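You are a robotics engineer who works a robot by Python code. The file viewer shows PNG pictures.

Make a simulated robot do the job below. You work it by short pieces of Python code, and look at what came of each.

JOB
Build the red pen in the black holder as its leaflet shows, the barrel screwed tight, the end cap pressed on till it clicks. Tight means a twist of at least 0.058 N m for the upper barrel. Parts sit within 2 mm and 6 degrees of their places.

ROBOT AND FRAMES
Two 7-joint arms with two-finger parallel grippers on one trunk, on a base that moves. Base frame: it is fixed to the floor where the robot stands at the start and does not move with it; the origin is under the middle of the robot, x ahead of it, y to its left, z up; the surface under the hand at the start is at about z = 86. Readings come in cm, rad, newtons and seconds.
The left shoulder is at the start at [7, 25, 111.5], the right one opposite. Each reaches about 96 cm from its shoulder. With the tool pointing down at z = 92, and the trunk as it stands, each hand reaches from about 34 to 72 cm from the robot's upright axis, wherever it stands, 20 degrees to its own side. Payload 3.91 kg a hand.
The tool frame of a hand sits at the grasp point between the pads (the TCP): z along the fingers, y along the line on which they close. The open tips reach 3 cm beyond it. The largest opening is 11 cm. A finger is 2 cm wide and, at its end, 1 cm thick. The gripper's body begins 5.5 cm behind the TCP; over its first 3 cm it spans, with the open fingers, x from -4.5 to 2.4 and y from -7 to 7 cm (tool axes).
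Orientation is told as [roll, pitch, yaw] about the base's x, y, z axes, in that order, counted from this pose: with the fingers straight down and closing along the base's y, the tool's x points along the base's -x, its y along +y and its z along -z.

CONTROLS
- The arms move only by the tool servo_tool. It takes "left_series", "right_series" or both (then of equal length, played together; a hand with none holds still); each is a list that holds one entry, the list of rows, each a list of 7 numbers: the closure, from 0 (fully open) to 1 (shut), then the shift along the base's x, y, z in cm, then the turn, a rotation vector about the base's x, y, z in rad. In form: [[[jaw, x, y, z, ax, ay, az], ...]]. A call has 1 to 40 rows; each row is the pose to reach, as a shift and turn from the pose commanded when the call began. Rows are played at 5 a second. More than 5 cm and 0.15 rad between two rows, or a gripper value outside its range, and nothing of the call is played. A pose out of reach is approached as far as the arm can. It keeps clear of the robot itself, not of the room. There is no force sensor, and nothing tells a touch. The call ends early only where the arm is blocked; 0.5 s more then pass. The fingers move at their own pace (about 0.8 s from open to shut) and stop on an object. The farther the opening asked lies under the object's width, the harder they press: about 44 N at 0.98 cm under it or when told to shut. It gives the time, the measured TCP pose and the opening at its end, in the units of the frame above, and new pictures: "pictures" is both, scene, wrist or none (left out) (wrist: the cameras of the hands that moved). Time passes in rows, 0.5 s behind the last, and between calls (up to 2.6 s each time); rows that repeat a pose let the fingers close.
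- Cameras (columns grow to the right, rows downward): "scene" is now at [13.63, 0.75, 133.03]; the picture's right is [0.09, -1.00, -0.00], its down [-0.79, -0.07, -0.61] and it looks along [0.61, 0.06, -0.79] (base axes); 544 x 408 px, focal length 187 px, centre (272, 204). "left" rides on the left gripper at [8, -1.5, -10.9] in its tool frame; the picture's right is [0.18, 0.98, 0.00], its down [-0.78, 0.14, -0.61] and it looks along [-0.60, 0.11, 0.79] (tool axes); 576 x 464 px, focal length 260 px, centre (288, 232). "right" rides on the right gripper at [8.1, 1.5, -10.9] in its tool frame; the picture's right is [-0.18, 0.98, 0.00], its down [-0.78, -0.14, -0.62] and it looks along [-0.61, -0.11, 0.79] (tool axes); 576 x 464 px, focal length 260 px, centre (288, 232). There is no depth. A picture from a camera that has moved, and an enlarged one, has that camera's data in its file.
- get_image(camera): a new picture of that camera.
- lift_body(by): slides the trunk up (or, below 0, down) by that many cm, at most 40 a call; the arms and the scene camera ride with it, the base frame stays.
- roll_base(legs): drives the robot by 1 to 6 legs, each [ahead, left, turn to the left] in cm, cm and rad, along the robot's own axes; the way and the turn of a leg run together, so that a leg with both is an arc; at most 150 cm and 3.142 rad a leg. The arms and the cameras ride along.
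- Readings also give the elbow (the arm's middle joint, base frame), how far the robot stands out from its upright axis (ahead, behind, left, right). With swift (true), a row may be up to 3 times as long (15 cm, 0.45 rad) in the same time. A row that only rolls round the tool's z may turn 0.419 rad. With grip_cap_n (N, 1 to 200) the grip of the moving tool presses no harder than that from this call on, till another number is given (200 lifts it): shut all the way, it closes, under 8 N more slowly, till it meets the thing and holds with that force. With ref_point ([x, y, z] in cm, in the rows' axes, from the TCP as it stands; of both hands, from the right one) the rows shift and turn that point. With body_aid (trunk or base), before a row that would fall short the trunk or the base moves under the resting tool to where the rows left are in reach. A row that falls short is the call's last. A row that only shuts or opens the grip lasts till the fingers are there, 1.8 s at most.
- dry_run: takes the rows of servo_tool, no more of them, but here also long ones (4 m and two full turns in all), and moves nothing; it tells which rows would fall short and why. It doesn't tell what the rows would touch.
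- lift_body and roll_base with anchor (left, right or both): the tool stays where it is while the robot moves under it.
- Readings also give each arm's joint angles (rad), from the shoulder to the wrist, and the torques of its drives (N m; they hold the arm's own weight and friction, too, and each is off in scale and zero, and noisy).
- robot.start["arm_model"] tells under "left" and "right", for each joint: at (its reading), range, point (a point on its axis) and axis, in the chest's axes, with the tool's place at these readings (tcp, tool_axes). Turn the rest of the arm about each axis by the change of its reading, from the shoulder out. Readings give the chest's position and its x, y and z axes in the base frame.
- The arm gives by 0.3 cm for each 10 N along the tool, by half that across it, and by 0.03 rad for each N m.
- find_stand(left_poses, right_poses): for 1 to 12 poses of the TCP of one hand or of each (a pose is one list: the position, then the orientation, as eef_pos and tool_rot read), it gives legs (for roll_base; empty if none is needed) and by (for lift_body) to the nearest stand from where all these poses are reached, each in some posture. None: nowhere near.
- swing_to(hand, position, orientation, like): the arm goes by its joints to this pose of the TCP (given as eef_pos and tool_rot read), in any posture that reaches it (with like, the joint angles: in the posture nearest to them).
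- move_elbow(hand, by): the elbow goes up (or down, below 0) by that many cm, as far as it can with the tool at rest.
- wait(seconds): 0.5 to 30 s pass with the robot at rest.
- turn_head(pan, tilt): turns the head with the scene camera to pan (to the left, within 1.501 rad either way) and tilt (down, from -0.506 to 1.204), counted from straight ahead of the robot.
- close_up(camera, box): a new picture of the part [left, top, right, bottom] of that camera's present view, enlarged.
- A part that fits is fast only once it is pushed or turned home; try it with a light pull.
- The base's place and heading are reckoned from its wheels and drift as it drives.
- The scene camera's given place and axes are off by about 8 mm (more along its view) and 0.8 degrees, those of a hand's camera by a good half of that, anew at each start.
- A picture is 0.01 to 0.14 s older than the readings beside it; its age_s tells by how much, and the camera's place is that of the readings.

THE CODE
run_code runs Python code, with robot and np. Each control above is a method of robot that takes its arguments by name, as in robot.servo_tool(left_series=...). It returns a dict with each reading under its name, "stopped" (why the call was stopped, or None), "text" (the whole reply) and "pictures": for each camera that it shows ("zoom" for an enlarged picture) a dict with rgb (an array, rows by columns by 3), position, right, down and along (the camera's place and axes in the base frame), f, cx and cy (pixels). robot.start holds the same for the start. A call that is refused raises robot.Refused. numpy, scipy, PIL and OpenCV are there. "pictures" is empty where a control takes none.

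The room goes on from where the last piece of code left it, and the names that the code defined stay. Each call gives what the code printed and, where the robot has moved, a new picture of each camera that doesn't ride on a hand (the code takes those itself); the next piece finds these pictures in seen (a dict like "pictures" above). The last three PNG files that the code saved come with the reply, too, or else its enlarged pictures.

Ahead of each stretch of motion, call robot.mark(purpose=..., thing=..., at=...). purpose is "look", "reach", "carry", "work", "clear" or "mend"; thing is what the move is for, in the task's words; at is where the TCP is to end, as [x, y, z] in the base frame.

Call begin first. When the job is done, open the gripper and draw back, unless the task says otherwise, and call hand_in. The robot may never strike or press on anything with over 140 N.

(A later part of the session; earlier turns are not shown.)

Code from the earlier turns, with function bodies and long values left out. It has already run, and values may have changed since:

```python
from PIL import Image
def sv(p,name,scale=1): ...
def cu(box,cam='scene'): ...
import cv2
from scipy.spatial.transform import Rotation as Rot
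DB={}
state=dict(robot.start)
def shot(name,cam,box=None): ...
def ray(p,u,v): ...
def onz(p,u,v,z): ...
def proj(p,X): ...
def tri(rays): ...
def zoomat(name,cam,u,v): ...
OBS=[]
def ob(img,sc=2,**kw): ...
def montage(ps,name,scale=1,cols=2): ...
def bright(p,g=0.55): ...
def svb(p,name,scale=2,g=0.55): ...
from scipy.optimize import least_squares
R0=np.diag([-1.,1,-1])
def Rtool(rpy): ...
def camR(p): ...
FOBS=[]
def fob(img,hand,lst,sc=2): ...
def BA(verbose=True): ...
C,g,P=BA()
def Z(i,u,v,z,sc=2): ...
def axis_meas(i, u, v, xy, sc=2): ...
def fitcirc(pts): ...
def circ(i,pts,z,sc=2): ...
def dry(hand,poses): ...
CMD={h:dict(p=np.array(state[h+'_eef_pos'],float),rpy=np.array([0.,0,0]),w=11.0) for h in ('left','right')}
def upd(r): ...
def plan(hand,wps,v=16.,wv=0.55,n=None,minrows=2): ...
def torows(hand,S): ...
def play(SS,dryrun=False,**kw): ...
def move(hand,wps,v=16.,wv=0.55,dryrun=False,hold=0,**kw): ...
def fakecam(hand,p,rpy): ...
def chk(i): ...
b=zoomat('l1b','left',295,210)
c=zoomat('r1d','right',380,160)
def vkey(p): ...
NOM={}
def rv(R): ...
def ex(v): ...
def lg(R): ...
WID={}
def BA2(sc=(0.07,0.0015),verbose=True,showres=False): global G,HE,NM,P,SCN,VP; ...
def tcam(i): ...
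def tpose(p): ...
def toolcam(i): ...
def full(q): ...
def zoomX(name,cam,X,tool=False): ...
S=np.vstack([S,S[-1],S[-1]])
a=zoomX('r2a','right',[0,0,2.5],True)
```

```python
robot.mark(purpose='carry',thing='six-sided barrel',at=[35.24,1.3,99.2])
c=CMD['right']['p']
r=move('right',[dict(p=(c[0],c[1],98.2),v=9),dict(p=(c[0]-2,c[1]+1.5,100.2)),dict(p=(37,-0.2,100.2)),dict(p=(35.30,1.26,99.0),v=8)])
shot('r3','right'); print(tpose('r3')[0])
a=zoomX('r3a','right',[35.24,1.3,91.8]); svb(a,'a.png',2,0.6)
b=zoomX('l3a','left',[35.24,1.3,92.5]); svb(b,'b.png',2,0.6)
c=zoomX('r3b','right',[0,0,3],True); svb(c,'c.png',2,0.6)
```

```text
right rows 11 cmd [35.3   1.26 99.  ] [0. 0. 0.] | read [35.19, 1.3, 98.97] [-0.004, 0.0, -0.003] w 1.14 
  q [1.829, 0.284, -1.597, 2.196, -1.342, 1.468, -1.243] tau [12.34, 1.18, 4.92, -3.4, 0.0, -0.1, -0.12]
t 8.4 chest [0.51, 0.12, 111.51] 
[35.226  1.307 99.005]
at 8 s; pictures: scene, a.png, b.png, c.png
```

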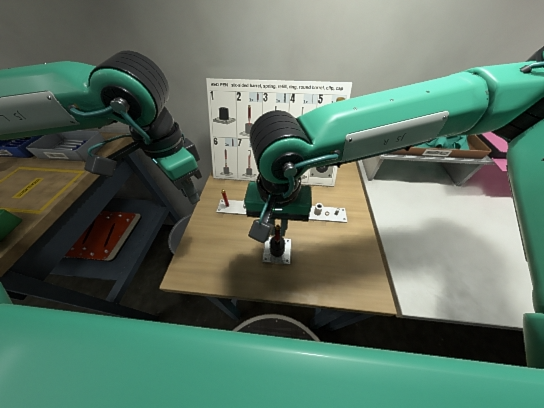

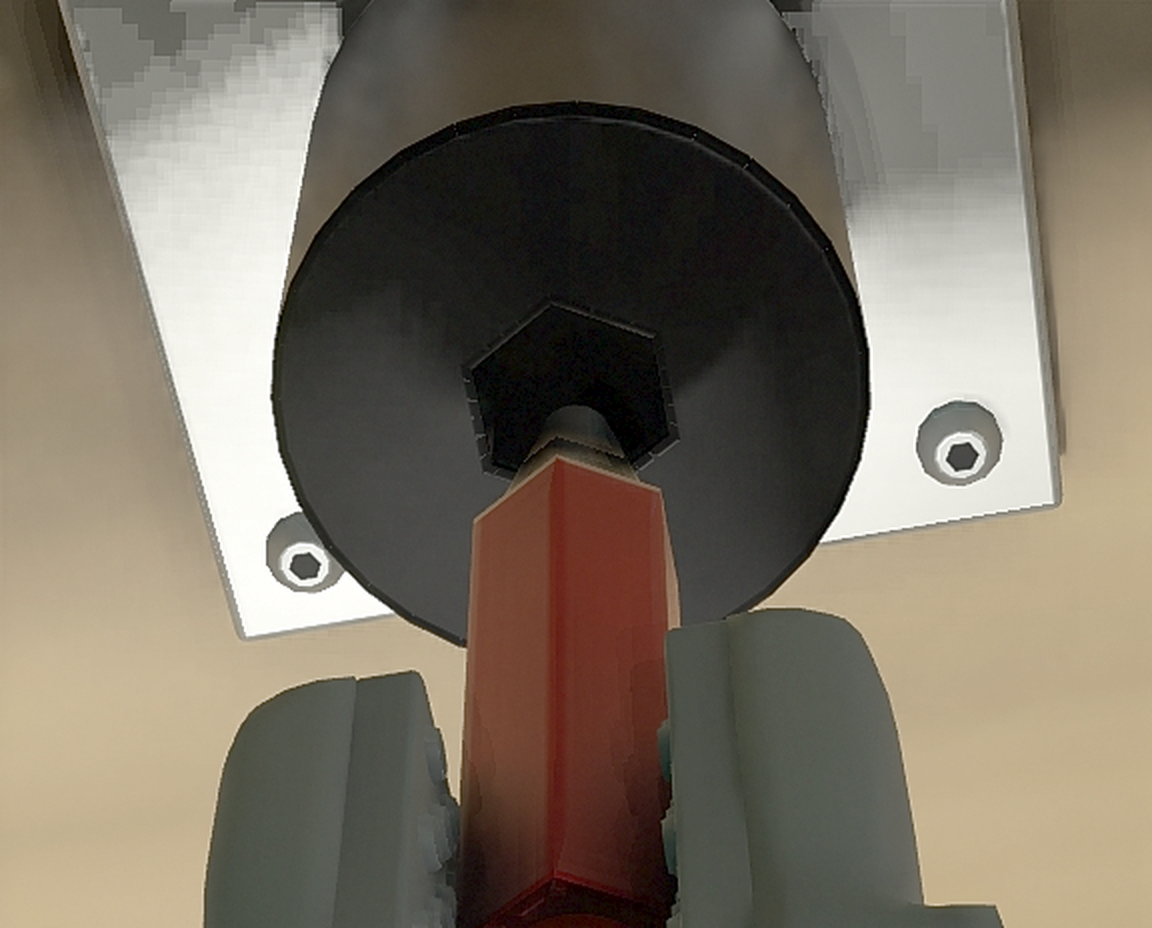

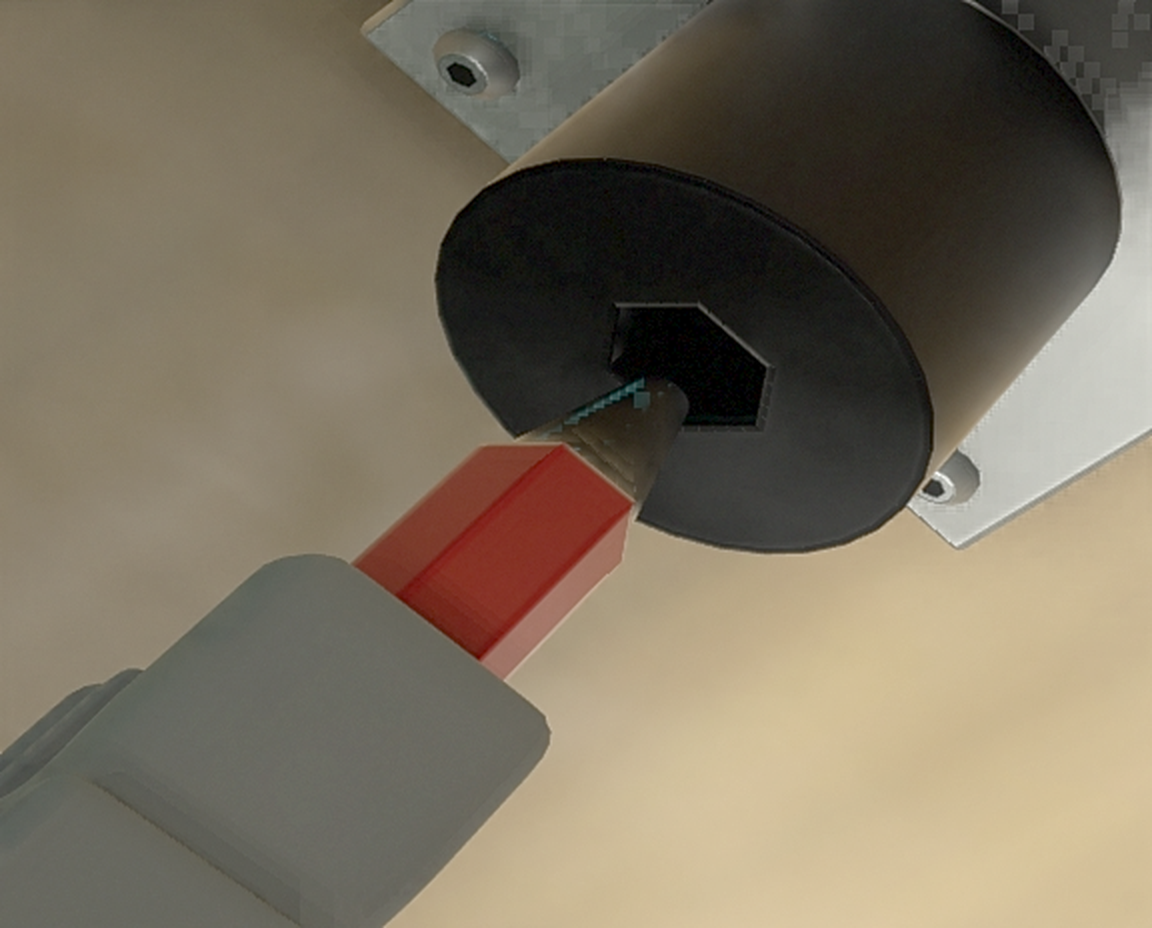

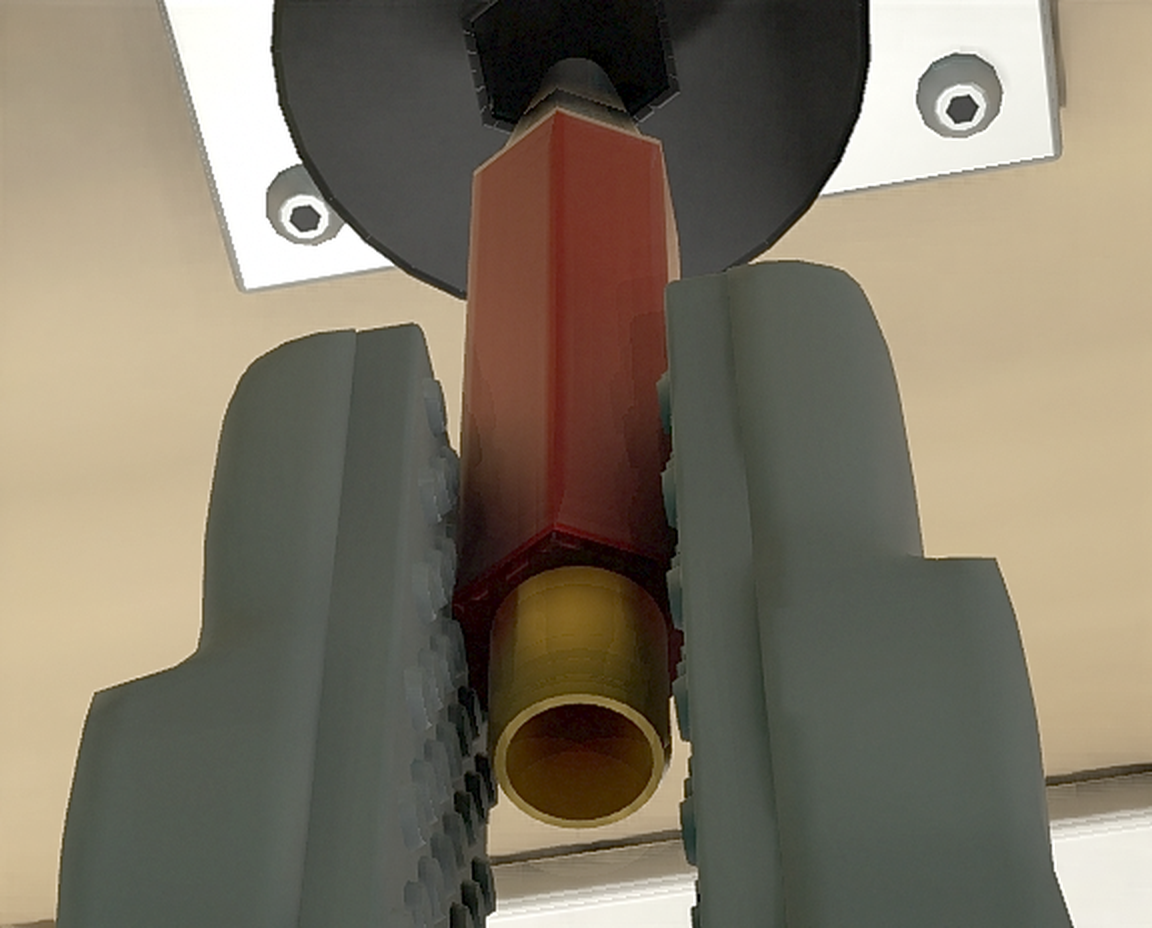

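```python
print(DB['l1a']['position'],DB['l3a']['position'],DB['l1a']['along'],DB['l3a']['along'],state['left_eef_pos'])
ob('r3a',HS_FR=(304,567),HS_FL=(962,457),HV180=(552,300),HV120=(661,332),HV60=(680,439),HV240=(461,367),HV300=(483,473))
ob('l3a',HS_NR=(461,74),HS_FR=(933,487),HV180=(612,301),HV120=(700,301),HV60=(776,369),HV240=(604,366))
ob('l1a',HV180=(275,653),HV120=(367,651),HV60=(443,719),HV240=(265,716),HV300=(345,784))
fob('r3a','right',[(1,-1,420,670),(1,1,665,630)])
BA2()
def T2(a,b): 
    X,e=tri([ray(tcam(i),u/2,v/2) for i,u,v in (a,b)]); return X,round(e[0],3)
v180=T2(('r3a',557,458),('l3a',482,446)); v120=T2(('r3a',662,489),('l3a',564,443)); print(v180,v120)
z=(v180[0][2]+v120[0][2])/2
H=[Z('r3a',474,521,z),v180[0],v120[0],Z('l3a',634,502,z),Z('l3a',623,562,z)]; c,r_=fitcirc(H); print('barrel',c,r_,[round(np.degrees(np.arctan2(*(h[:2]-c)[::-1])),1) for h in H])
H=[P[k] for k in P if k.startswith('HV')]; c,r_=fitcirc(H); print('hole',c,r_,[round(np.degrees(np.arctan2(*(h[:2]-c)[::-1])),1) for h in H])
print('top',axis_meas('r3b',580,761,c), 'tip',T2(('r3a',577,428),('l3a',661,400)))
```

```text
[ 32.33  25.02 114.53] [ 32.36  25.05 114.56] [ 0.535 -0.306 -0.788] [ 0.535 -0.307 -0.787] [39.6, 21.0, 103.67]
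cost 33.91421564583828 G [0.964 2.999 0.093] HE {'left': array([  7.848,  -1.943, -10.763]), 'right': array([  8.771,   1.499, -11.216])} NM {'left': array([  8.069,  -1.516, -10.91 ]), 'right': array([  8.024,   1.487, -10.885])}
('right', 0.0) true [ 46.922 -17.453 122.158] rot [-0.0004, 0.0003, -0.0001] -read [ 0.012  0.067 -0.002] camres [-0.029 -0.041  0.035] [-0.2  0.6 -0.3]
('left', 0.0) true [ 54.487  20.852 121.919] rot [0.0003, -0.0004, 0.0005] -read [ 0.067 -0.028  0.019] camres [0.024 0.007 0.006] [ 0.4 -0.4  0.9]
('right', 3.3) true [48.102 -9.702 99.08 ] rot [0.0018, 0.0016, -0.0015] -read [ 0.002 -0.112  0.01 ] camres [0.008 0.028 0.031] [-0.2 -0.4  0.5]
('left', 3.3) true [ 39.518  20.972 103.619] rot [0.0023, -0.0014, -0.7038] -read [-0.052  0.002 -0.021] camres [ 0.026  0.008 -0.017] [-0.2  0.6 -0.7]
('right', 8.4) true [35.22   1.331 98.967] rot [-0.0037, 0.0009, -0.0026] -read [ 0.03   0.031 -0.003] camres [-0.03   0.039 -0.036] [ 0.3 -0.5 -0.2]
('left', 8.4) true [ 39.532  20.995 103.662] rot [0.0026, -0.0021, -0.7035] -read [-0.068 -0.005 -0.008] camres [ 0.001  0.001 -0.009] [-0.   0.1 -0.6]
{'CAP': [48.27, 9.51, 88.15], 'CP': [48.26, 6.76, 88.94], 'HOLE': [35.27, 1.29, 90.83], 'HS_FL': [37.96, 3.98, 87.16], 'HS_FR': [37.98, -1.42, 87.15], 'HS_NL': [32.58, 3.99, 87.16], 'HS_NR': [32.57, -1.4, 87.16], 'HV120': [34.89, 1.96, 90.84], 'HV180': [34.52, 1.31, 90.87], 'HV240': [34.89, 0.62, 90.82], 'HV300': [35.68, 0.61, 90.82], 'HV60': [35.66, 1.96, 90.85], 'KP': [48.26, -4.22, 92.04], 'LB': [48.25, -9.71, 94.05], 'RF': [48.33, 1.19, 96.63], 'RING': [48.03, -12.54, 87.27], 'RP': [48.28, -15.23, 89.34], 'RS_FL': [49.99, 19.95, 87.14], 'RS_FR': [49.96, -17.43, 87.14], 'RS_NL': [46.6, 19.94, 87.14], 'RS_NR': [46.56, -17.43, 87.14], 'SP': [48.27, 12.26, 90.4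], 'UB': [48.26, 17.75, 94.09]}
big []
(array([34.642,  1.32 , 92.971]), 0.009) (array([34.959,  1.906, 92.961]), 0.008)
barrel [35.297  1.322] 0.663452008075778 [np.float64(-121.1), np.float64(-179.8), np.float64(120.1), np.float64(60.4), np.float64(-2.9)]
hole [35.287  1.289] 0.775112677548061 [np.float64(120.6), np.float64(178.6), np.float64(-120.8), np.float64(-60.1), np.float64(60.9)]
top (0.04, 98.517) tip (array([35.27 ,  1.326, 91.338]), 0.045)
at 8 s; pictures: none, as the robot has not moved
```

```python
robot.mark(purpose='carry',thing='six-sided barrel',at=[35.21,1.29,94.5])
r=move('right',[dict(d=(-0.015,-0.045,-1.6),v=4),dict(d=(0,0,-2.85),v=3)])
shot('r4','right'); print(tpose('r4')[0])
a=zoomX('r4a','right',[0,0,3],True); svb(a,'a.png',2,0.6)
b=zoomX('l4a','left',[35.24,1.3,91.5]); svb(b,'b.png',2,0.6)
```

```text
right rows 9 cmd [35.285  1.215 94.55 ] [0. 0. 0.] | read [35.03, 1.38, 94.5] [-0.004, 0.002, -0.003] w 1.14 
  q [1.775, 0.274, -1.676, 2.21, -1.442, 1.417, -1.223] tau [13.51, 1.52, 5.36, -1.83, 0.15, -0.12, -0.17]
t 10.5 chest [0.4, 0.18, 111.37] 
[35.12   1.334 94.537]
at 11 s; pictures: scene, a.png, b.png
```

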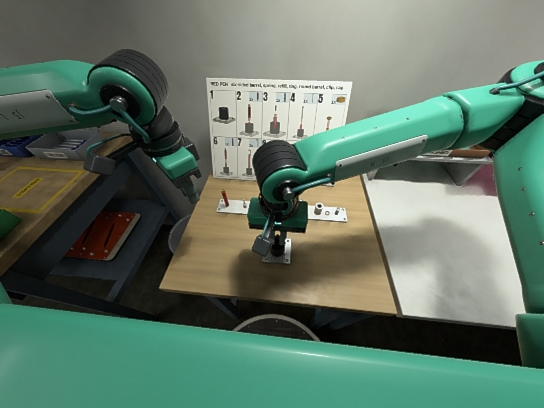

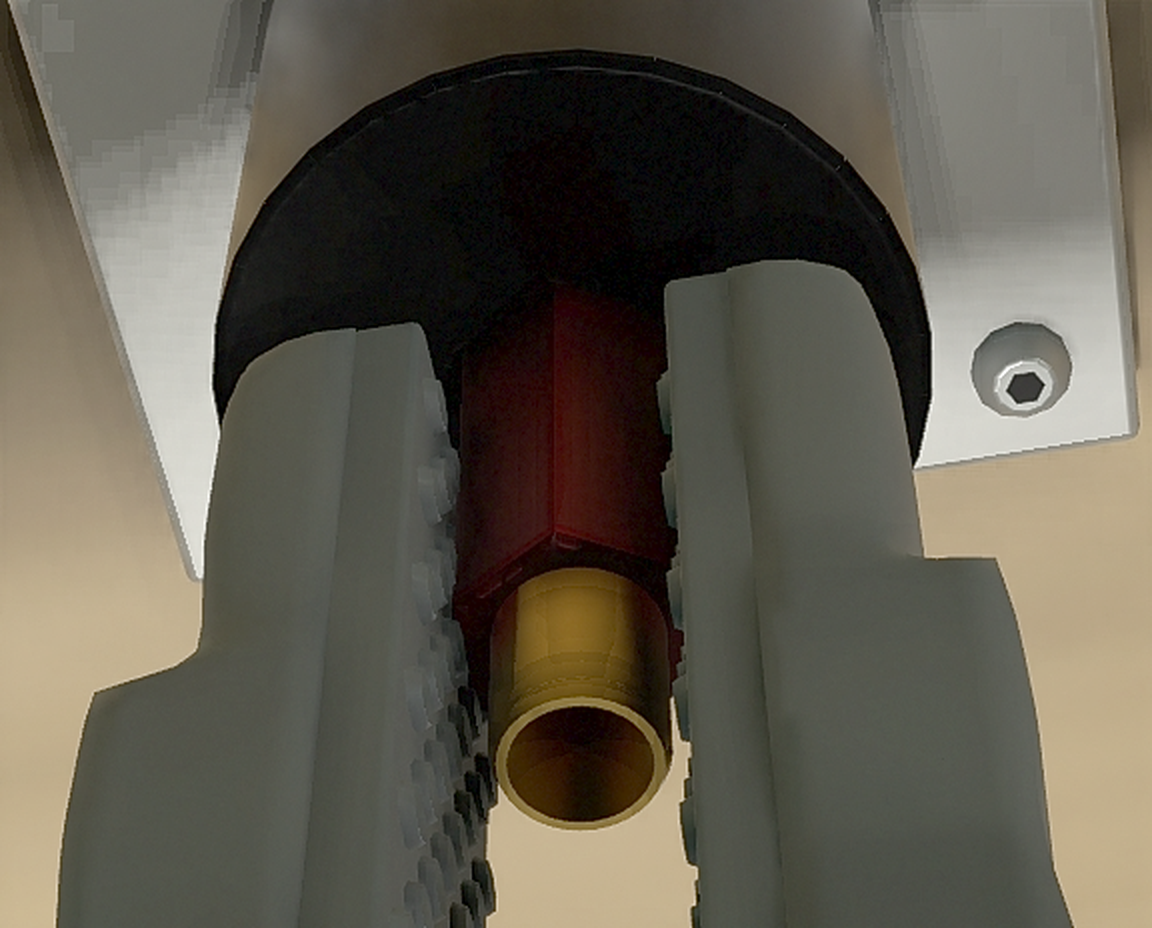

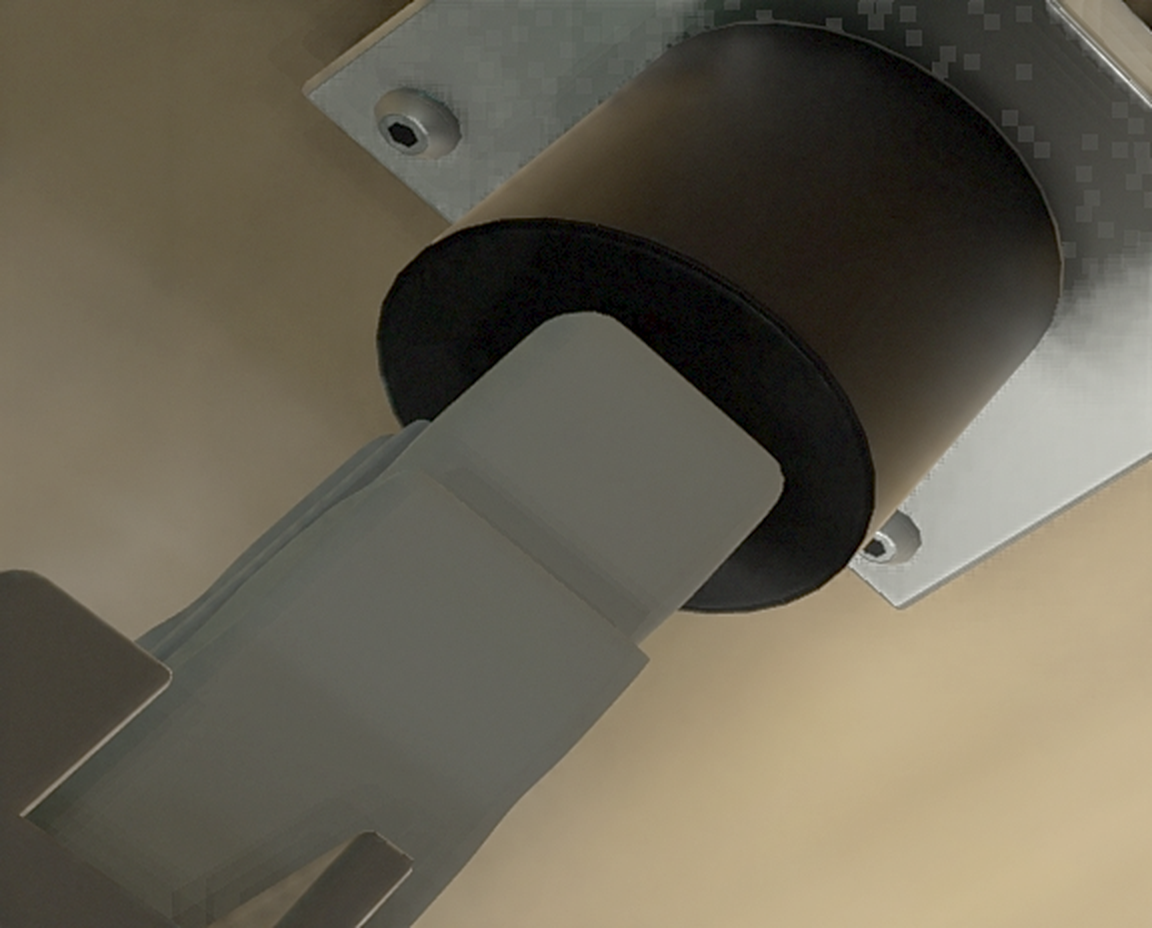

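```python
robot.mark(purpose='clear',thing='six-sided barrel',at=[35.3,1.2,99.5])
CMD['right']['w']=2.6
S=plan('right',[dict(d=(0,0,5))],v=10)
S=np.vstack([np.r_[CMD['right']['p'],CMD['right']['rpy'],2.6],S])
r=play({'right':S})
zoomX('l5a','left',[35.27,1.3,92.5])
robot.mark(purpose='reach',thing='spring',at=[48.27,12.26,94.5])
wr=[dict(p=(39.5,-18.5,103.5),yaw=0.7,w=2.0)]; wl=[dict(p=(47.3,13.0,99.5),yaw=-0.1,w=1.7),dict(p=(48.27,12.26,94.4),yaw=0,w=1.6,v=9)]
n=max(len(plan('right',wr)),len(plan('left',wl)))
r=play({'right':plan('right',wr,n=n),'left':plan('left',wl,n=n)})
svb(DB['l5a'],'a.png',2,0.6)
b=zoomX('l6a','left',[48.27,12.26,90.3]); svb(b,'b.png',2,0.7); print(tpose('l6a')[0])
c=zoomX('r6a','right',[35.27,1.3,90.8]); svb(c,'c.png',2,0.6)
```

```text
right rows 6 cmd [35.285  1.215 99.55 ] [0. 0. 0.] | read [35.22, 1.2, 99.61] [-0.005, 0.002, -0.003] w 2.61 
  q [1.841, 0.288, -1.581, 2.192, -1.321, 1.478, -1.25] tau [12.99, 1.37, 4.9, -3.67, 0.11, -0.08, -0.12]
t 12.5 chest [0.39, 0.18, 111.37] 
right rows 11 cmd [ 39.5 -18.5 103.5] [0.  0.  0.7] | read [39.27, -18.37, 103.49] [-0.001, 0.005, 0.696] w 2.07 
  q [1.805, 0.883, -1.459, 2.323, -1.264, 1.682, -2.372] tau [10.76, -1.56, 4.77, -3.93, -0.03, -0.06, -0.07]
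left rows 11 cmd [48.27 12.26 94.4 ] [0. 0. 0.] | read [48.3, 12.23, 94.34] [0.0, 0.003, -0.006] w 1.65 
  q [1.761, 0.665, -1.733, 2.07, -1.459, 1.461, -1.758] tau [22.54, -0.17, 10.6, -1.26, 0.11, -0.08, 0.05]
t 15.5 chest [0.28, 0.02, 111.51] 
[48.211 12.236 94.387]
at 16 s; pictures: scene, a.png, b.png, c.png
```

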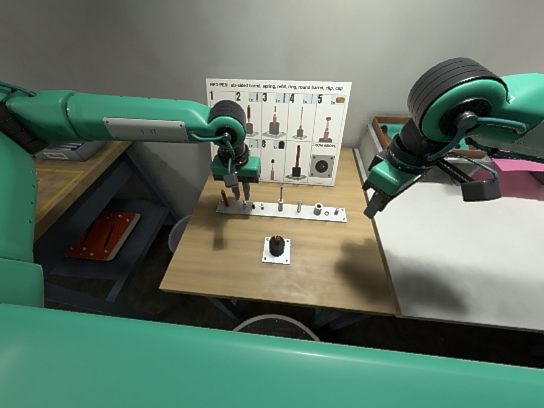

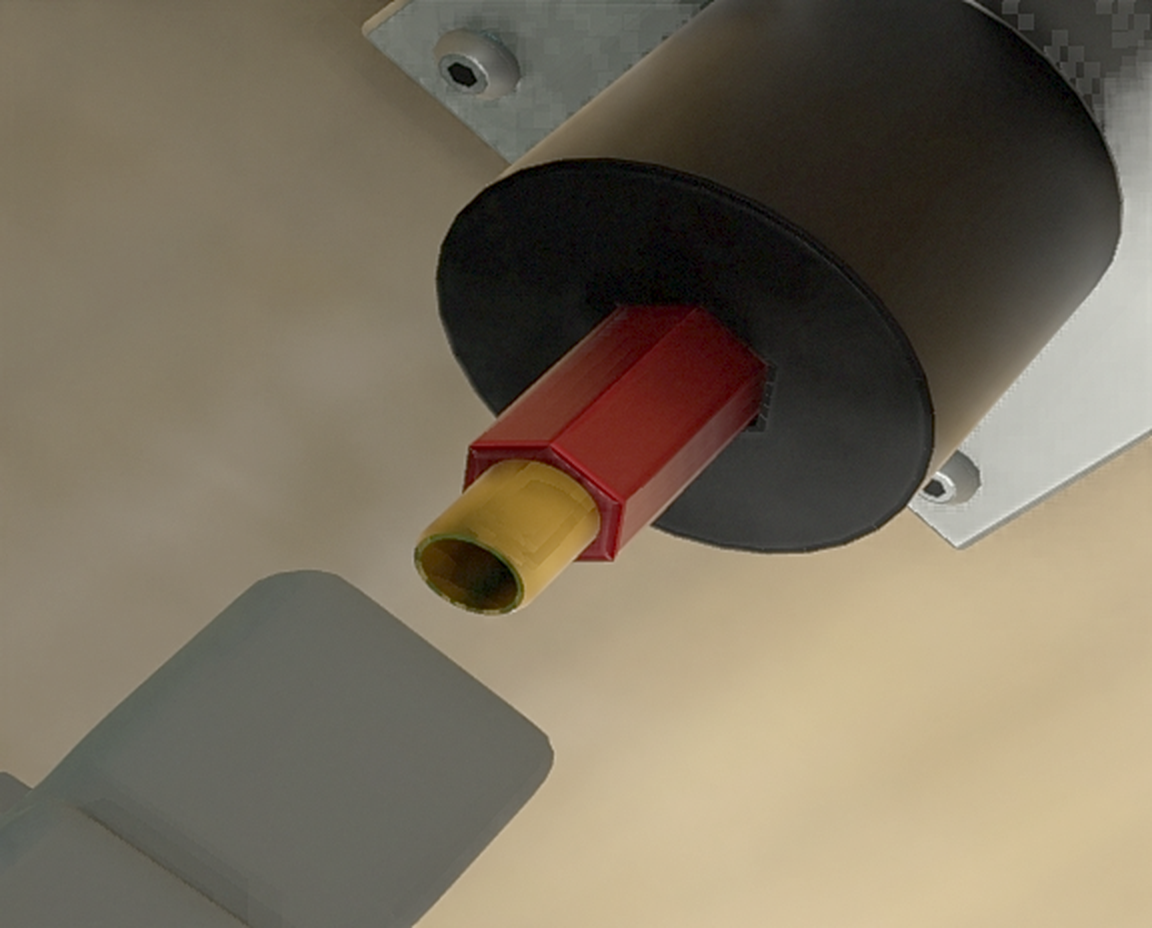

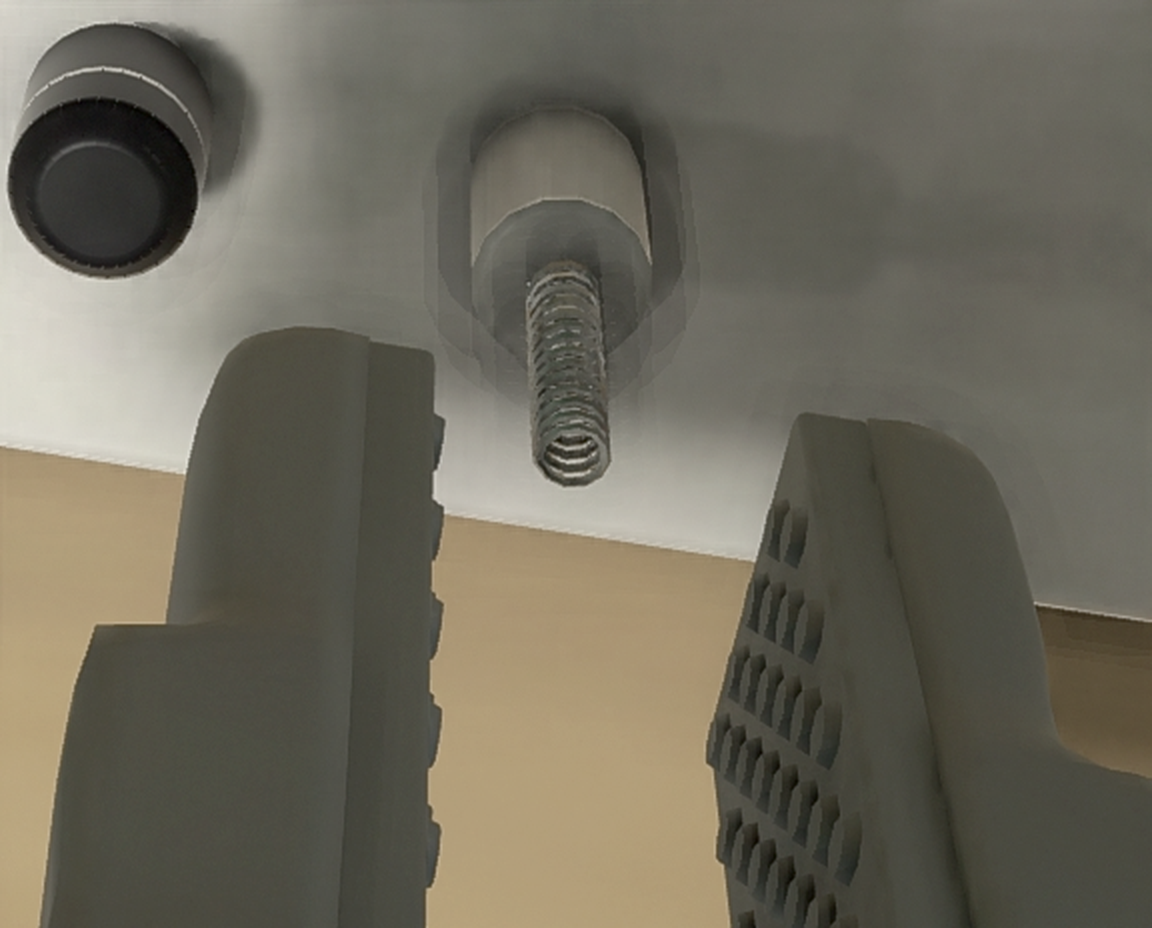

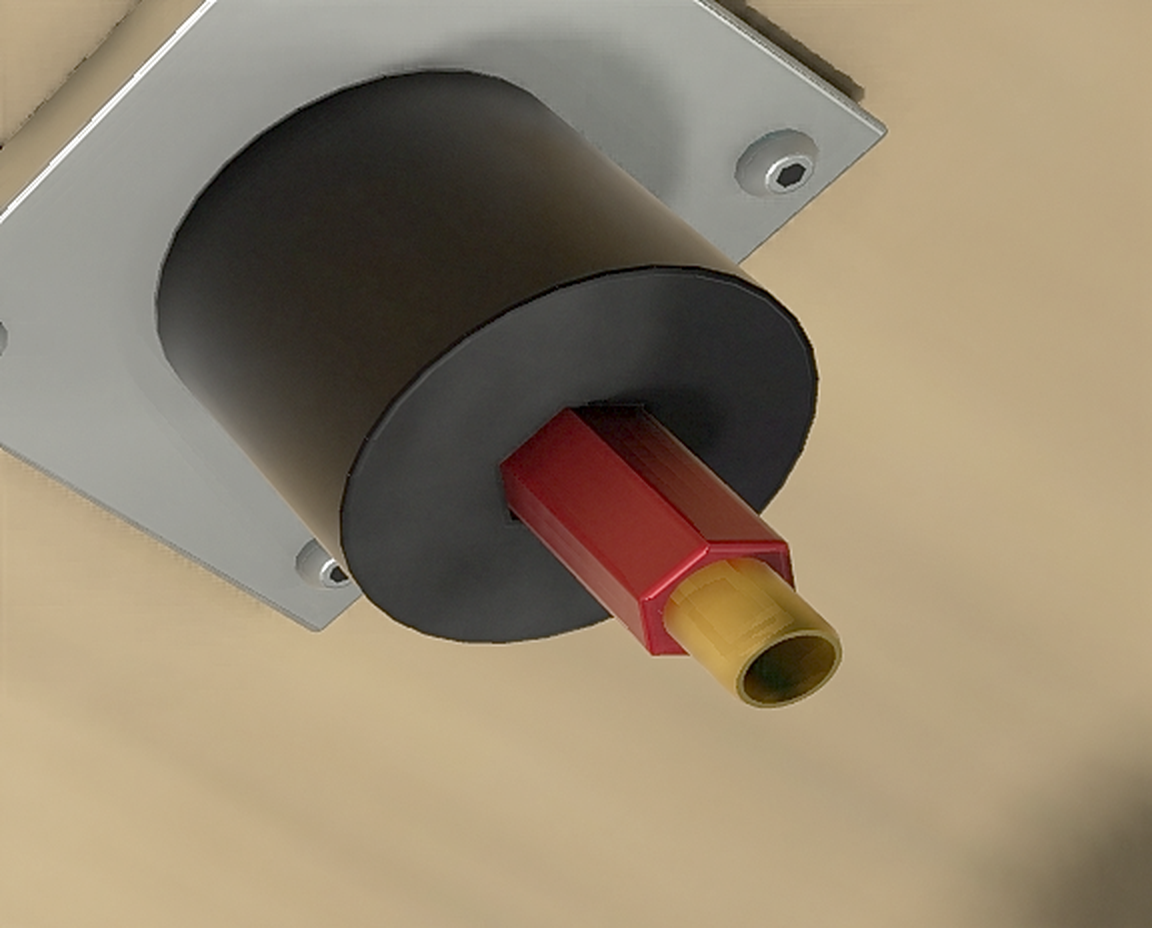

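```python
def findscrew(p,X):
    q=tcam(p); u,v=proj(q,X); dist=(np.array(X)-q['position'])@q['along']; s=p['f']/dist  # px per cm
    g=cv2.GaussianBlur(p['rgb'].astype(np.float32).mean(2),(0,0),0.6)
    R=int(0.55*s); x0,y0=int(u)-R,int(v)-R
    xa,ya=max(x0,0),max(y0,0); W=g[ya:max(y0+2*R,0),xa:max(x0+2*R,0)]
    if W.size<100: return None
    best=None
    for th in np.linspace(W.min()+8,W.min()+70,8):
        n,lab,st,cen=cv2.connectedComponentsWithStats((W<th).astype(np.uint8))
        for j in range(1,n):
            x,y,w,h,a=st[j]
            if x==0 or y==0 or x+w==W.shape[1] or y+h==W.shape[0]: continue
            cosv=abs((np.array(X)-q['position'])[2])/np.linalg.norm(np.array(X)-q['position'])
            A=0.045*s*s*cosv*np.linalg.norm(np.array(X)-q['position'])/dist
            if not(0.55*A<a<1.5*A) or a/(w*h)<0.55: continue
            m=(lab==j).astype(np.uint8); ring=cv2.dilate(m,np.ones((7,7)))-cv2.dilate(m,np.ones((3,3)))
            con=np.percentile(W[ring>0],15)-np.median(W[m>0])
            d=np.hypot(cen[j][0]+xa+.5-u,cen[j][1]+ya+.5-v)/s
            if con>25 and d<0.3:
                sc=abs(th-(np.median(W[m>0])+con/2))
                if best is None or sc<best[0]: best=(sc,cen[j][0]+xa+.5,cen[j][1]+ya+.5)
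    return None if best is None else best[1:]
def autoobs(tag,cam,save=None):
    f=shot(tag+'_F',cam); q=tcam(f); crops=[]; got=[]
    for n in sorted(P):
        if n[1:3]!='S_': continue
        if (P[n]-q['position'])@q['along']<3: continue
        u,v=proj(q,P[n])
        if not(4<u<572 and 4<v<300): continue
        p=zoomat(tag+'_'+n,cam,round(u),round(v)); c=findscrew(p,P[n])
        if c is not None:
            OBS.append((tag+'_'+n,n,c[0],c[1])); got.append(n)
            im=p['rgb'].copy(); cv2.circle(im,(int(c[0]),int(c[1])),1,(255,0,0),-1)
            crops.append(Image.fromarray(im).crop((int(c[0])-40,int(c[1])-40,int(c[0])+40,int(c[1])+40)))
    print(tag,got); return crops
cr=autoobs('l6','left')+autoobs('r6','right')
montage(cr,'a.png',2,cols=6)
ob('l6a',SP=(571,459),CAP=(99,201))
ob('l5a',HS_NR=(461,74),HS_FR=(934,487),HV120=(701,301),HV60=(777,369),LBH=(469,574))
ob('r6a',LBH=(789,669))
fob('l6a','left',[(1,-1,435,352),(1,1,800,411)]); WID[('left',state['t'])]=1.6
BA2()
```

```text
l6 ['RS_NL']
r6 ['HS_FL', 'HS_FR', 'HS_NL', 'HS_NR', 'RS_NR']
cost 47.966374778733964 G [0.964 2.999 0.097] HE {'left': array([  7.847,  -1.949, -10.778]), 'right': array([  8.779,   1.495, -11.219])} NM {'left': array([  8.089,  -1.525, -10.914]), 'right': array([  8.039,   1.483, -10.903])}
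('right', 0.0) true [ 46.916 -17.47  122.142] rot [-0.0004, 0.0007, -0.0002] -read [ 0.006  0.05  -0.018] camres [-0.044 -0.061  0.041] [-0.4  0.5 -0.1]
('left', 0.0) true [ 54.506  20.855 121.914] rot [0.0002, -0.0006, 0.0002] -read [ 0.086 -0.025  0.014] camres [0.021 0.006 0.003] [ 0.5 -0.5  1. ]
('right', 3.3) true [48.098 -9.71  99.064] rot [0.0018, 0.002, -0.0016] -read [-0.002 -0.12  -0.006] camres [-0.007  0.017  0.036] [-0.4 -0.6  0.8]
('left', 3.3) true [ 39.528  20.977 103.622] rot [0.002, -0.0014, -0.704] -read [-0.042  0.007 -0.018] camres [ 0.019  0.024 -0.009] [-0.1  0.8 -0.4]
('right', 8.4) true [35.227  1.319 98.937] rot [-0.0035, 0.0012, -0.0032] -read [ 0.037  0.019 -0.033] camres [-0.034  0.026 -0.045] [ 0.3 -0.7 -0.4]
('left', 8.4) true [ 39.543  20.993 103.662] rot [0.0024, -0.002, -0.7038] -read [-0.057 -0.007 -0.008] camres [-0.005  0.009 -0.004] [ 0.2  0.2 -0.4]
('left', 15.5) true [48.218 12.26  94.433] rot [0.0007, 0.0031, -0.0053] -read [-0.082  0.03   0.093] camres [0.074 0.01  0.001] [-0.3 -0.4 -0.2]
('right', 15.5) true [ 39.329 -18.453 103.54 ] rot [-0.0009, 0.0037, 0.6967] -read [ 0.059 -0.083  0.05 ] camres [ 0.016  0.08  -0.038] [-0.   0.8 -0.3]
('left', 12.5) true [ 39.543  20.985 103.649] rot [0.0023, -0.0022, -0.7039] -read [-0.057 -0.015 -0.021] camres [-0.005  0.004 -0.019] [ 0.1  0.  -0.5]
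{'CAP': [48.27, 9.52, 88.13], 'CP': [48.26, 6.76, 88.93], 'HOLE': [35.26, 1.28, 90.81], 'HS_FL': [37.97, 3.97, 87.14], 'HS_FR': [37.97, -1.42, 87.14], 'HS_NL': [32.57, 3.98, 87.14], 'HS_NR': [32.55, -1.42, 87.14], 'HV120': [34.89, 1.95, 90.83], 'HV180': [34.51, 1.3, 90.86], 'HV240': [34.88, 0.62, 90.81], 'HV300': [35.67, 0.61, 90.81], 'HV60': [35.66, 1.95, 90.84], 'KP': [48.26, -4.23, 92.03], 'LB': [48.24, -9.72, 94.04], 'LBH': [35.23, 1.29, 94.02], 'RF': [48.33, 1.18, 96.62], 'RING': [48.02, -12.55, 87.26], 'RP': [48.27, -15.24, 89.33], 'RS_FL': [49.99, 19.96, 87.13], 'RS_FR': [49.95, -17.43, 87.13], 'RS_NL': [46.6, 19.95, 87.12], 'RS_NR': [46.54, -17.43, 87.13], 'SP': [48.27, 12.26, 90.38], 'UB': [48.27, 17.75, 94.08]}
big []
at 16 s; pictures: a.png
```

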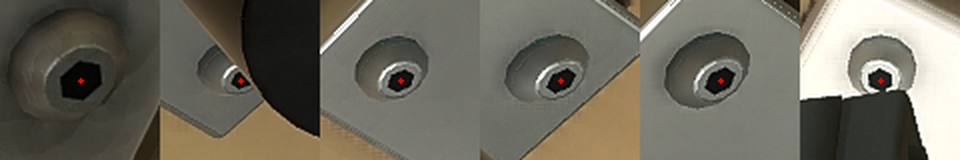

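```python
robot.mark(purpose='reach',thing='spring',at=[48.27,12.26,92.6])
S=plan('left',[dict(d=(0.04,0,-1.82),w=1.1)],v=5)
E=S[-1].copy(); E[6]=0.25
S=np.vstack([S,S[-1],E])
r=play({'left':S},grip_cap_n=9)
a=zoomX('l7a','left',[0,0,3],True); svb(a,'a.png',2,0.7); print(tpose('l7a')[0])
```

```text
left rows 6 cmd [48.31 12.26 92.58] [0. 0. 0.] | read [48.23, 12.37, 92.65] [0.002, 0.004, 0.001] w 0.49 
  q [1.731, 0.661, -1.751, 2.07, -1.497, 1.442, -1.749] tau [21.83, -1.14, 10.64, -1.62, 0.15, -0.12, 0.11]
t 17.3 chest [0.28, 0.01, 111.51] 
[48.237 12.268 92.682]
at 17 s; pictures: scene, a.png
```

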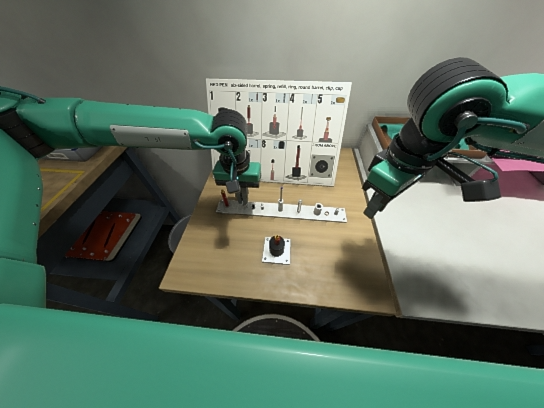

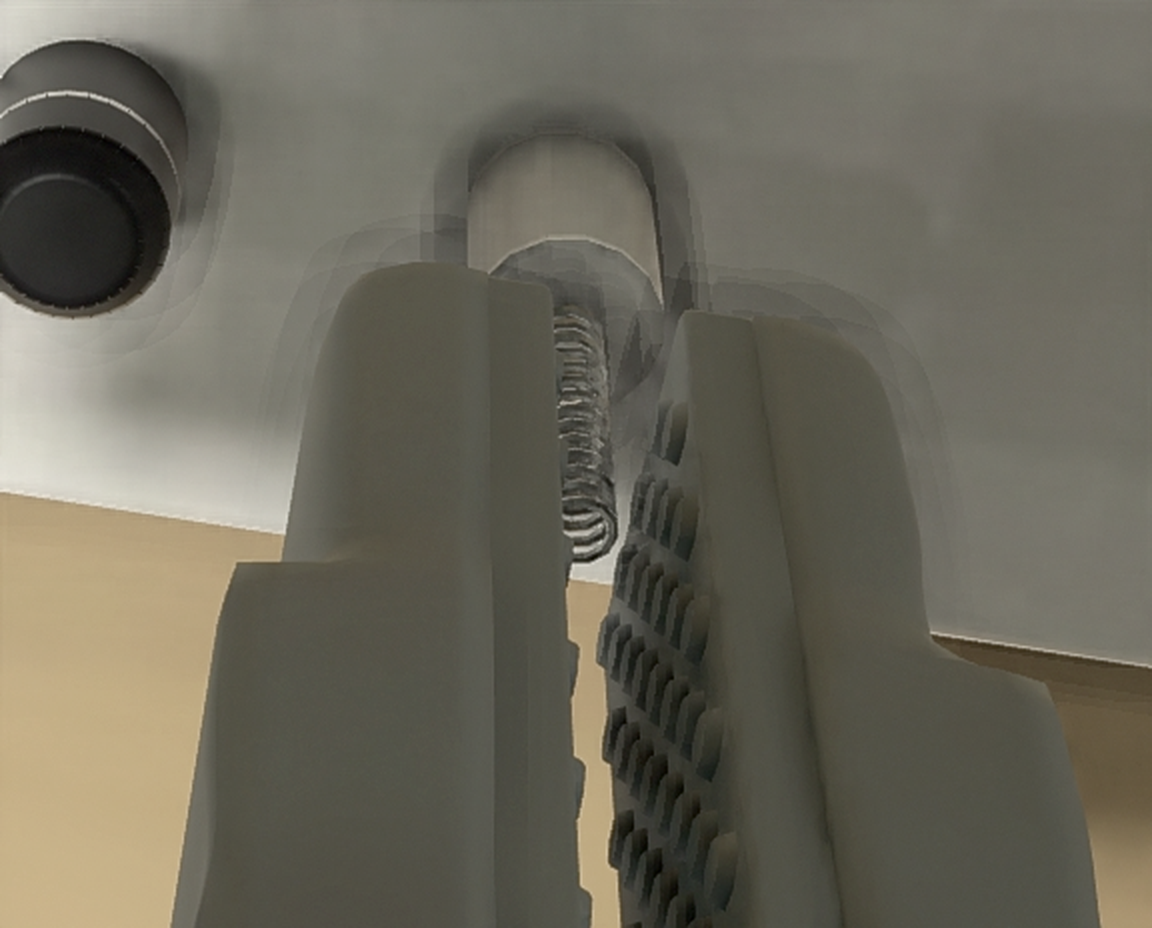

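```python
robot.mark(purpose='carry',thing='spring',at=[35.2,1.29,99.0])
c=CMD['left']['p']
r=move('left',[dict(p=(c[0],c[1],95.0),v=5),dict(p=(c[0]-2,c[1]-1.5,98.5)),dict(p=(37,2.8,100.0)),dict(p=(35.27,1.29,98.95),v=8)])
a=zoomX('l8a','left',[35.23,1.29,94.5]); svb(a,'a.png',2,0.7); print(tpose('l8a')[0])
b=zoomX('r8a','right',[35.23,1.29,94.2]); svb(b,'b.png',2,0.7)
cr=autoobs('l8','left')+autoobs('r8','right')
```

```text
left rows 12 cmd [35.27  1.29 98.95] [0. 0. 0.] | read [35.03, 1.19, 98.93] [0.003, 0.004, 0.003] w 0.38 
  q [1.874, 0.353, -1.628, 2.243, -1.314, 1.436, -1.276] tau [20.21, 0.93, 9.56, -2.98, 0.12, -0.08, 0.1]
t 20.6 chest [0.4, -0.13, 111.37] 
[35.051  1.21  99.013]
l8 ['HS_FL', 'HS_FR', 'HS_NL', 'HS_NR', 'RS_FR', 'RS_NL', 'RS_NR']
r8 ['HS_FL', 'HS_FR', 'HS_NL', 'HS_NR']
at 21 s; pictures: scene, a.png, b.png
```

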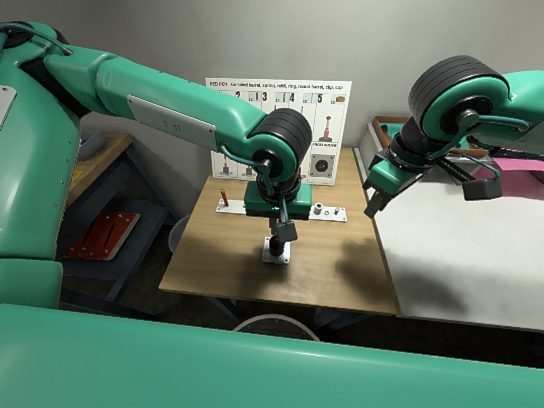

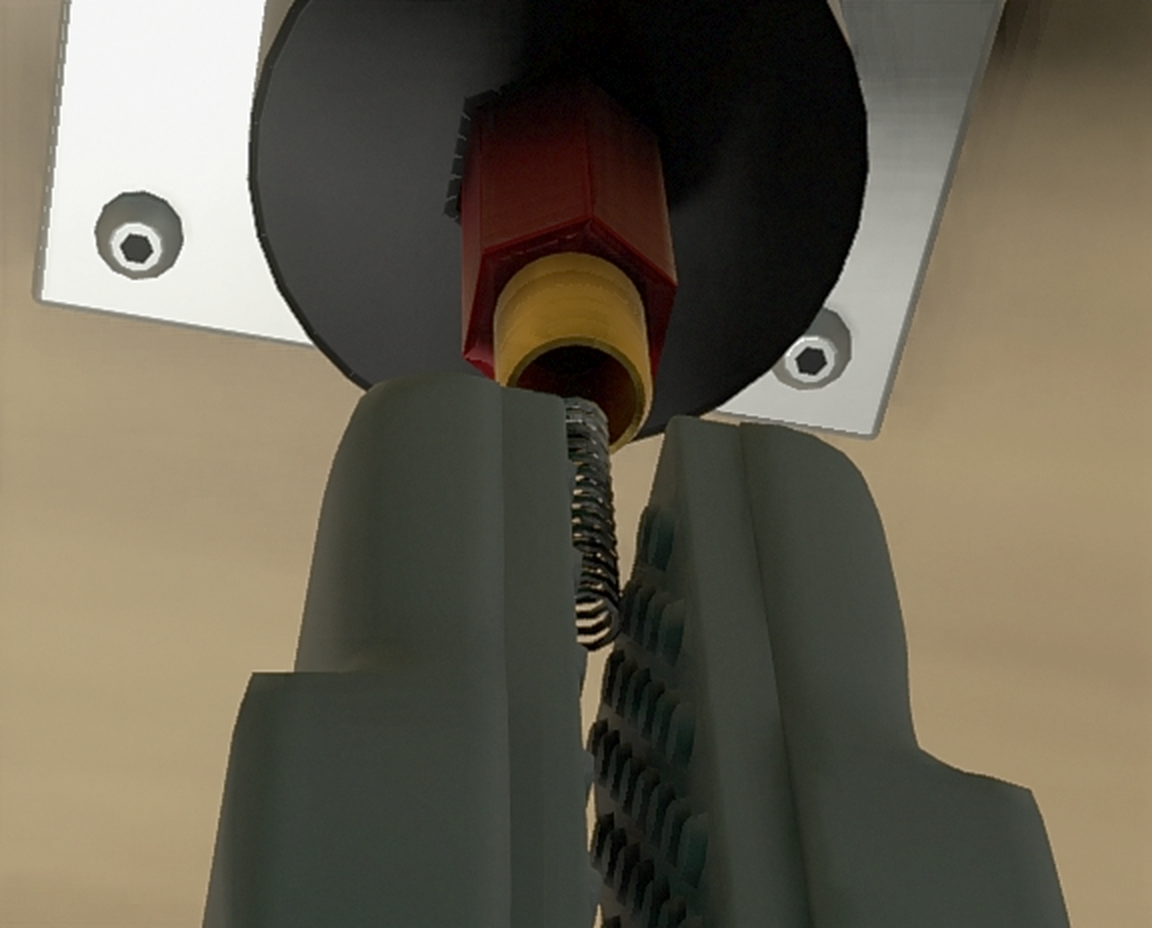

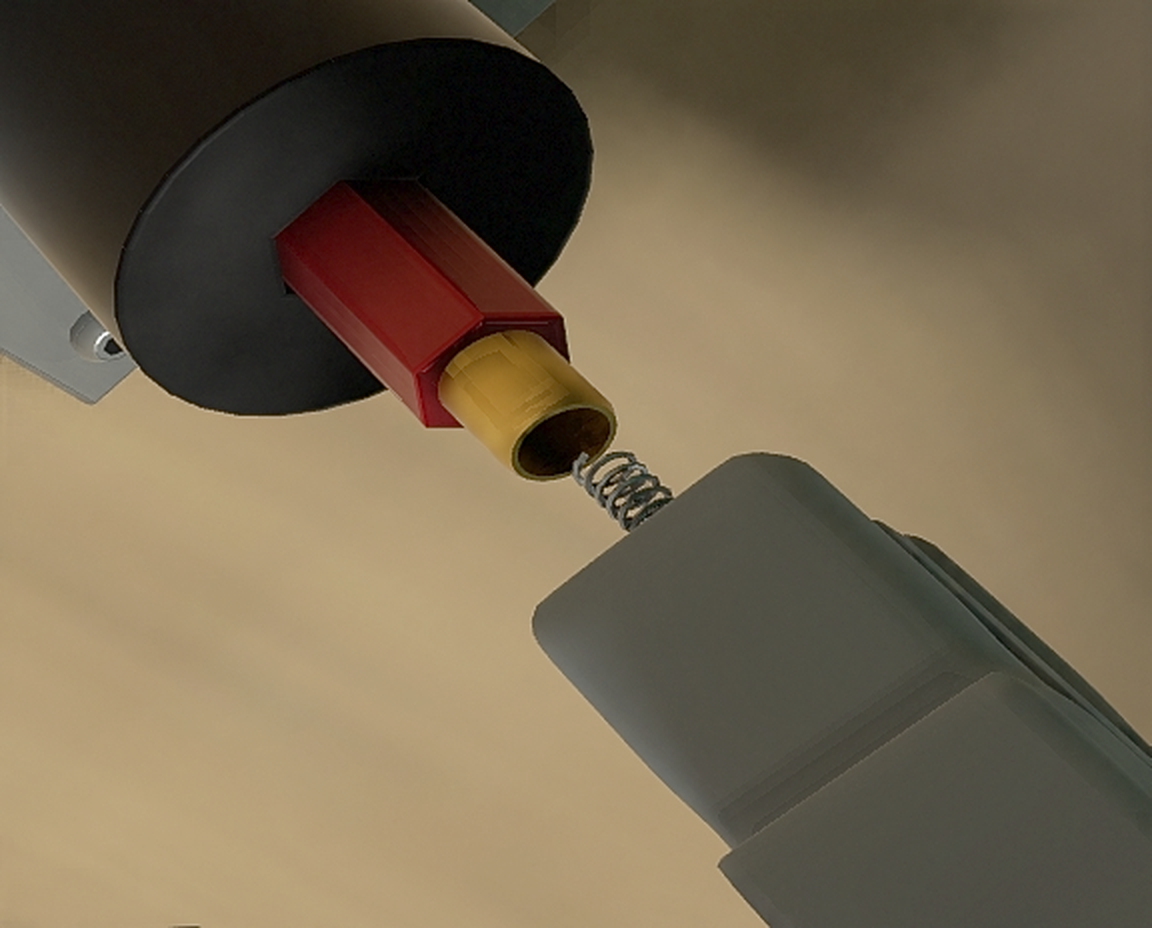

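```python
ob('r8a',LBH=(564,442))
BA2(verbose=False)
def rep(*ims):
    for i in ims:
        T=tpose(i); print(i,'tcp',T[0],'rot',Rot.from_matrix(T[1]@R0).as_euler('xyz').round(4).tolist())
def overlay(i,circs,name=None,g=0.7,sc=2,crop=None):
    p=DB[i]; q=tcam(i); im=np.array(bright(p,g).resize((p['rgb'].shape[1]*sc,p['rgb'].shape[0]*sc),Image.LANCZOS)).copy()
    cols=[(0,255,0),(0,255,255),(255,0,255),(255,255,0),(80,160,255),(255,255,255)]
    for k,(c,r_) in enumerate(circs):
        a=np.linspace(0,2*np.pi,37)[:-1]; X=np.array(c)+r_*np.c_[np.cos(a),np.sin(a),0*a]
        for u,v in proj(q,X)*sc: cv2.circle(im,(int(round(u-.5)),int(round(v-.5))),1,cols[k%6],-1)
    im=Image.fromarray(im)
    if crop is not None:
        u,v=proj(q,crop[0])*sc; h=crop[1]; im=im.crop((int(u-h),int(v-h),int(u+h),int(v+h)))
    if name: im.save(name)
    return im
rep('l8a'); print(P['LBH'],P['SP'])
X,e=T2(('r8a',604,476),('l8a',571,431)); print(X,e)
cs=[(P['LBH'],0.41),(X,0.21)]
montage([overlay(i,cs,sc=4,crop=(X,280)) for i in ('l8a','r8a')],'a.png')
```

```text
l8a tcp [35.137  1.218 99.049] rot [0.0038, 0.0027, 0.0022]
[35.21   1.289 93.992] [48.253 12.264 90.359]
[35.15   1.241 94.517] 0.025
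at 21 s; pictures: a.png
```

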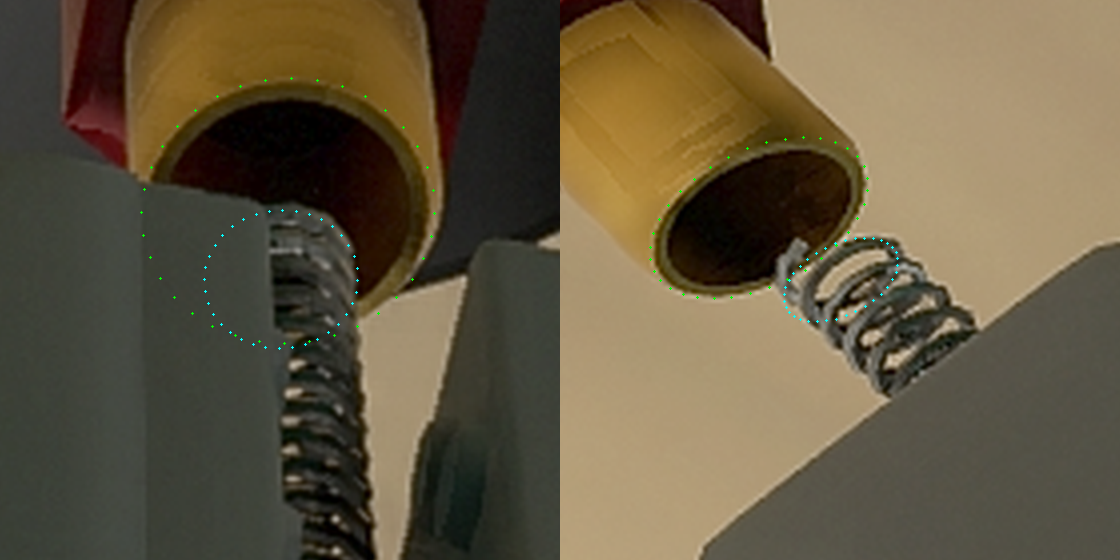

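```python
robot.mark(purpose='carry',thing='spring',at=[35.2,1.27,97.25])
r=move('left',[dict(d=(0.07,0.05,-0.3),v=2),dict(d=(0,0,-1.5),v=3)])
a=zoomX('l9a','left',[35.23,1.29,94.5]); b=zoomX('r9a','right',[35.23,1.29,94.2])
montage([overlay(i,[],sc=2,crop=(P['LBH'],280)) for i in ('l9a','r9a')],'a.png')
```

```text
left rows 6 cmd [35.34  1.34 97.15] [0. 0. 0.] | read [35.28, 1.24, 97.19] [0.003, 0.004, 0.003] w 0.38 
  q [1.845, 0.353, -1.66, 2.25, -1.363, 1.419, -1.271] tau [20.16, 1.06, 9.0, -1.93, 0.06, -0.19, 0.17]
t 22.2 chest [0.4, -0.12, 111.37]
at 22 s; pictures: scene, a.png
```

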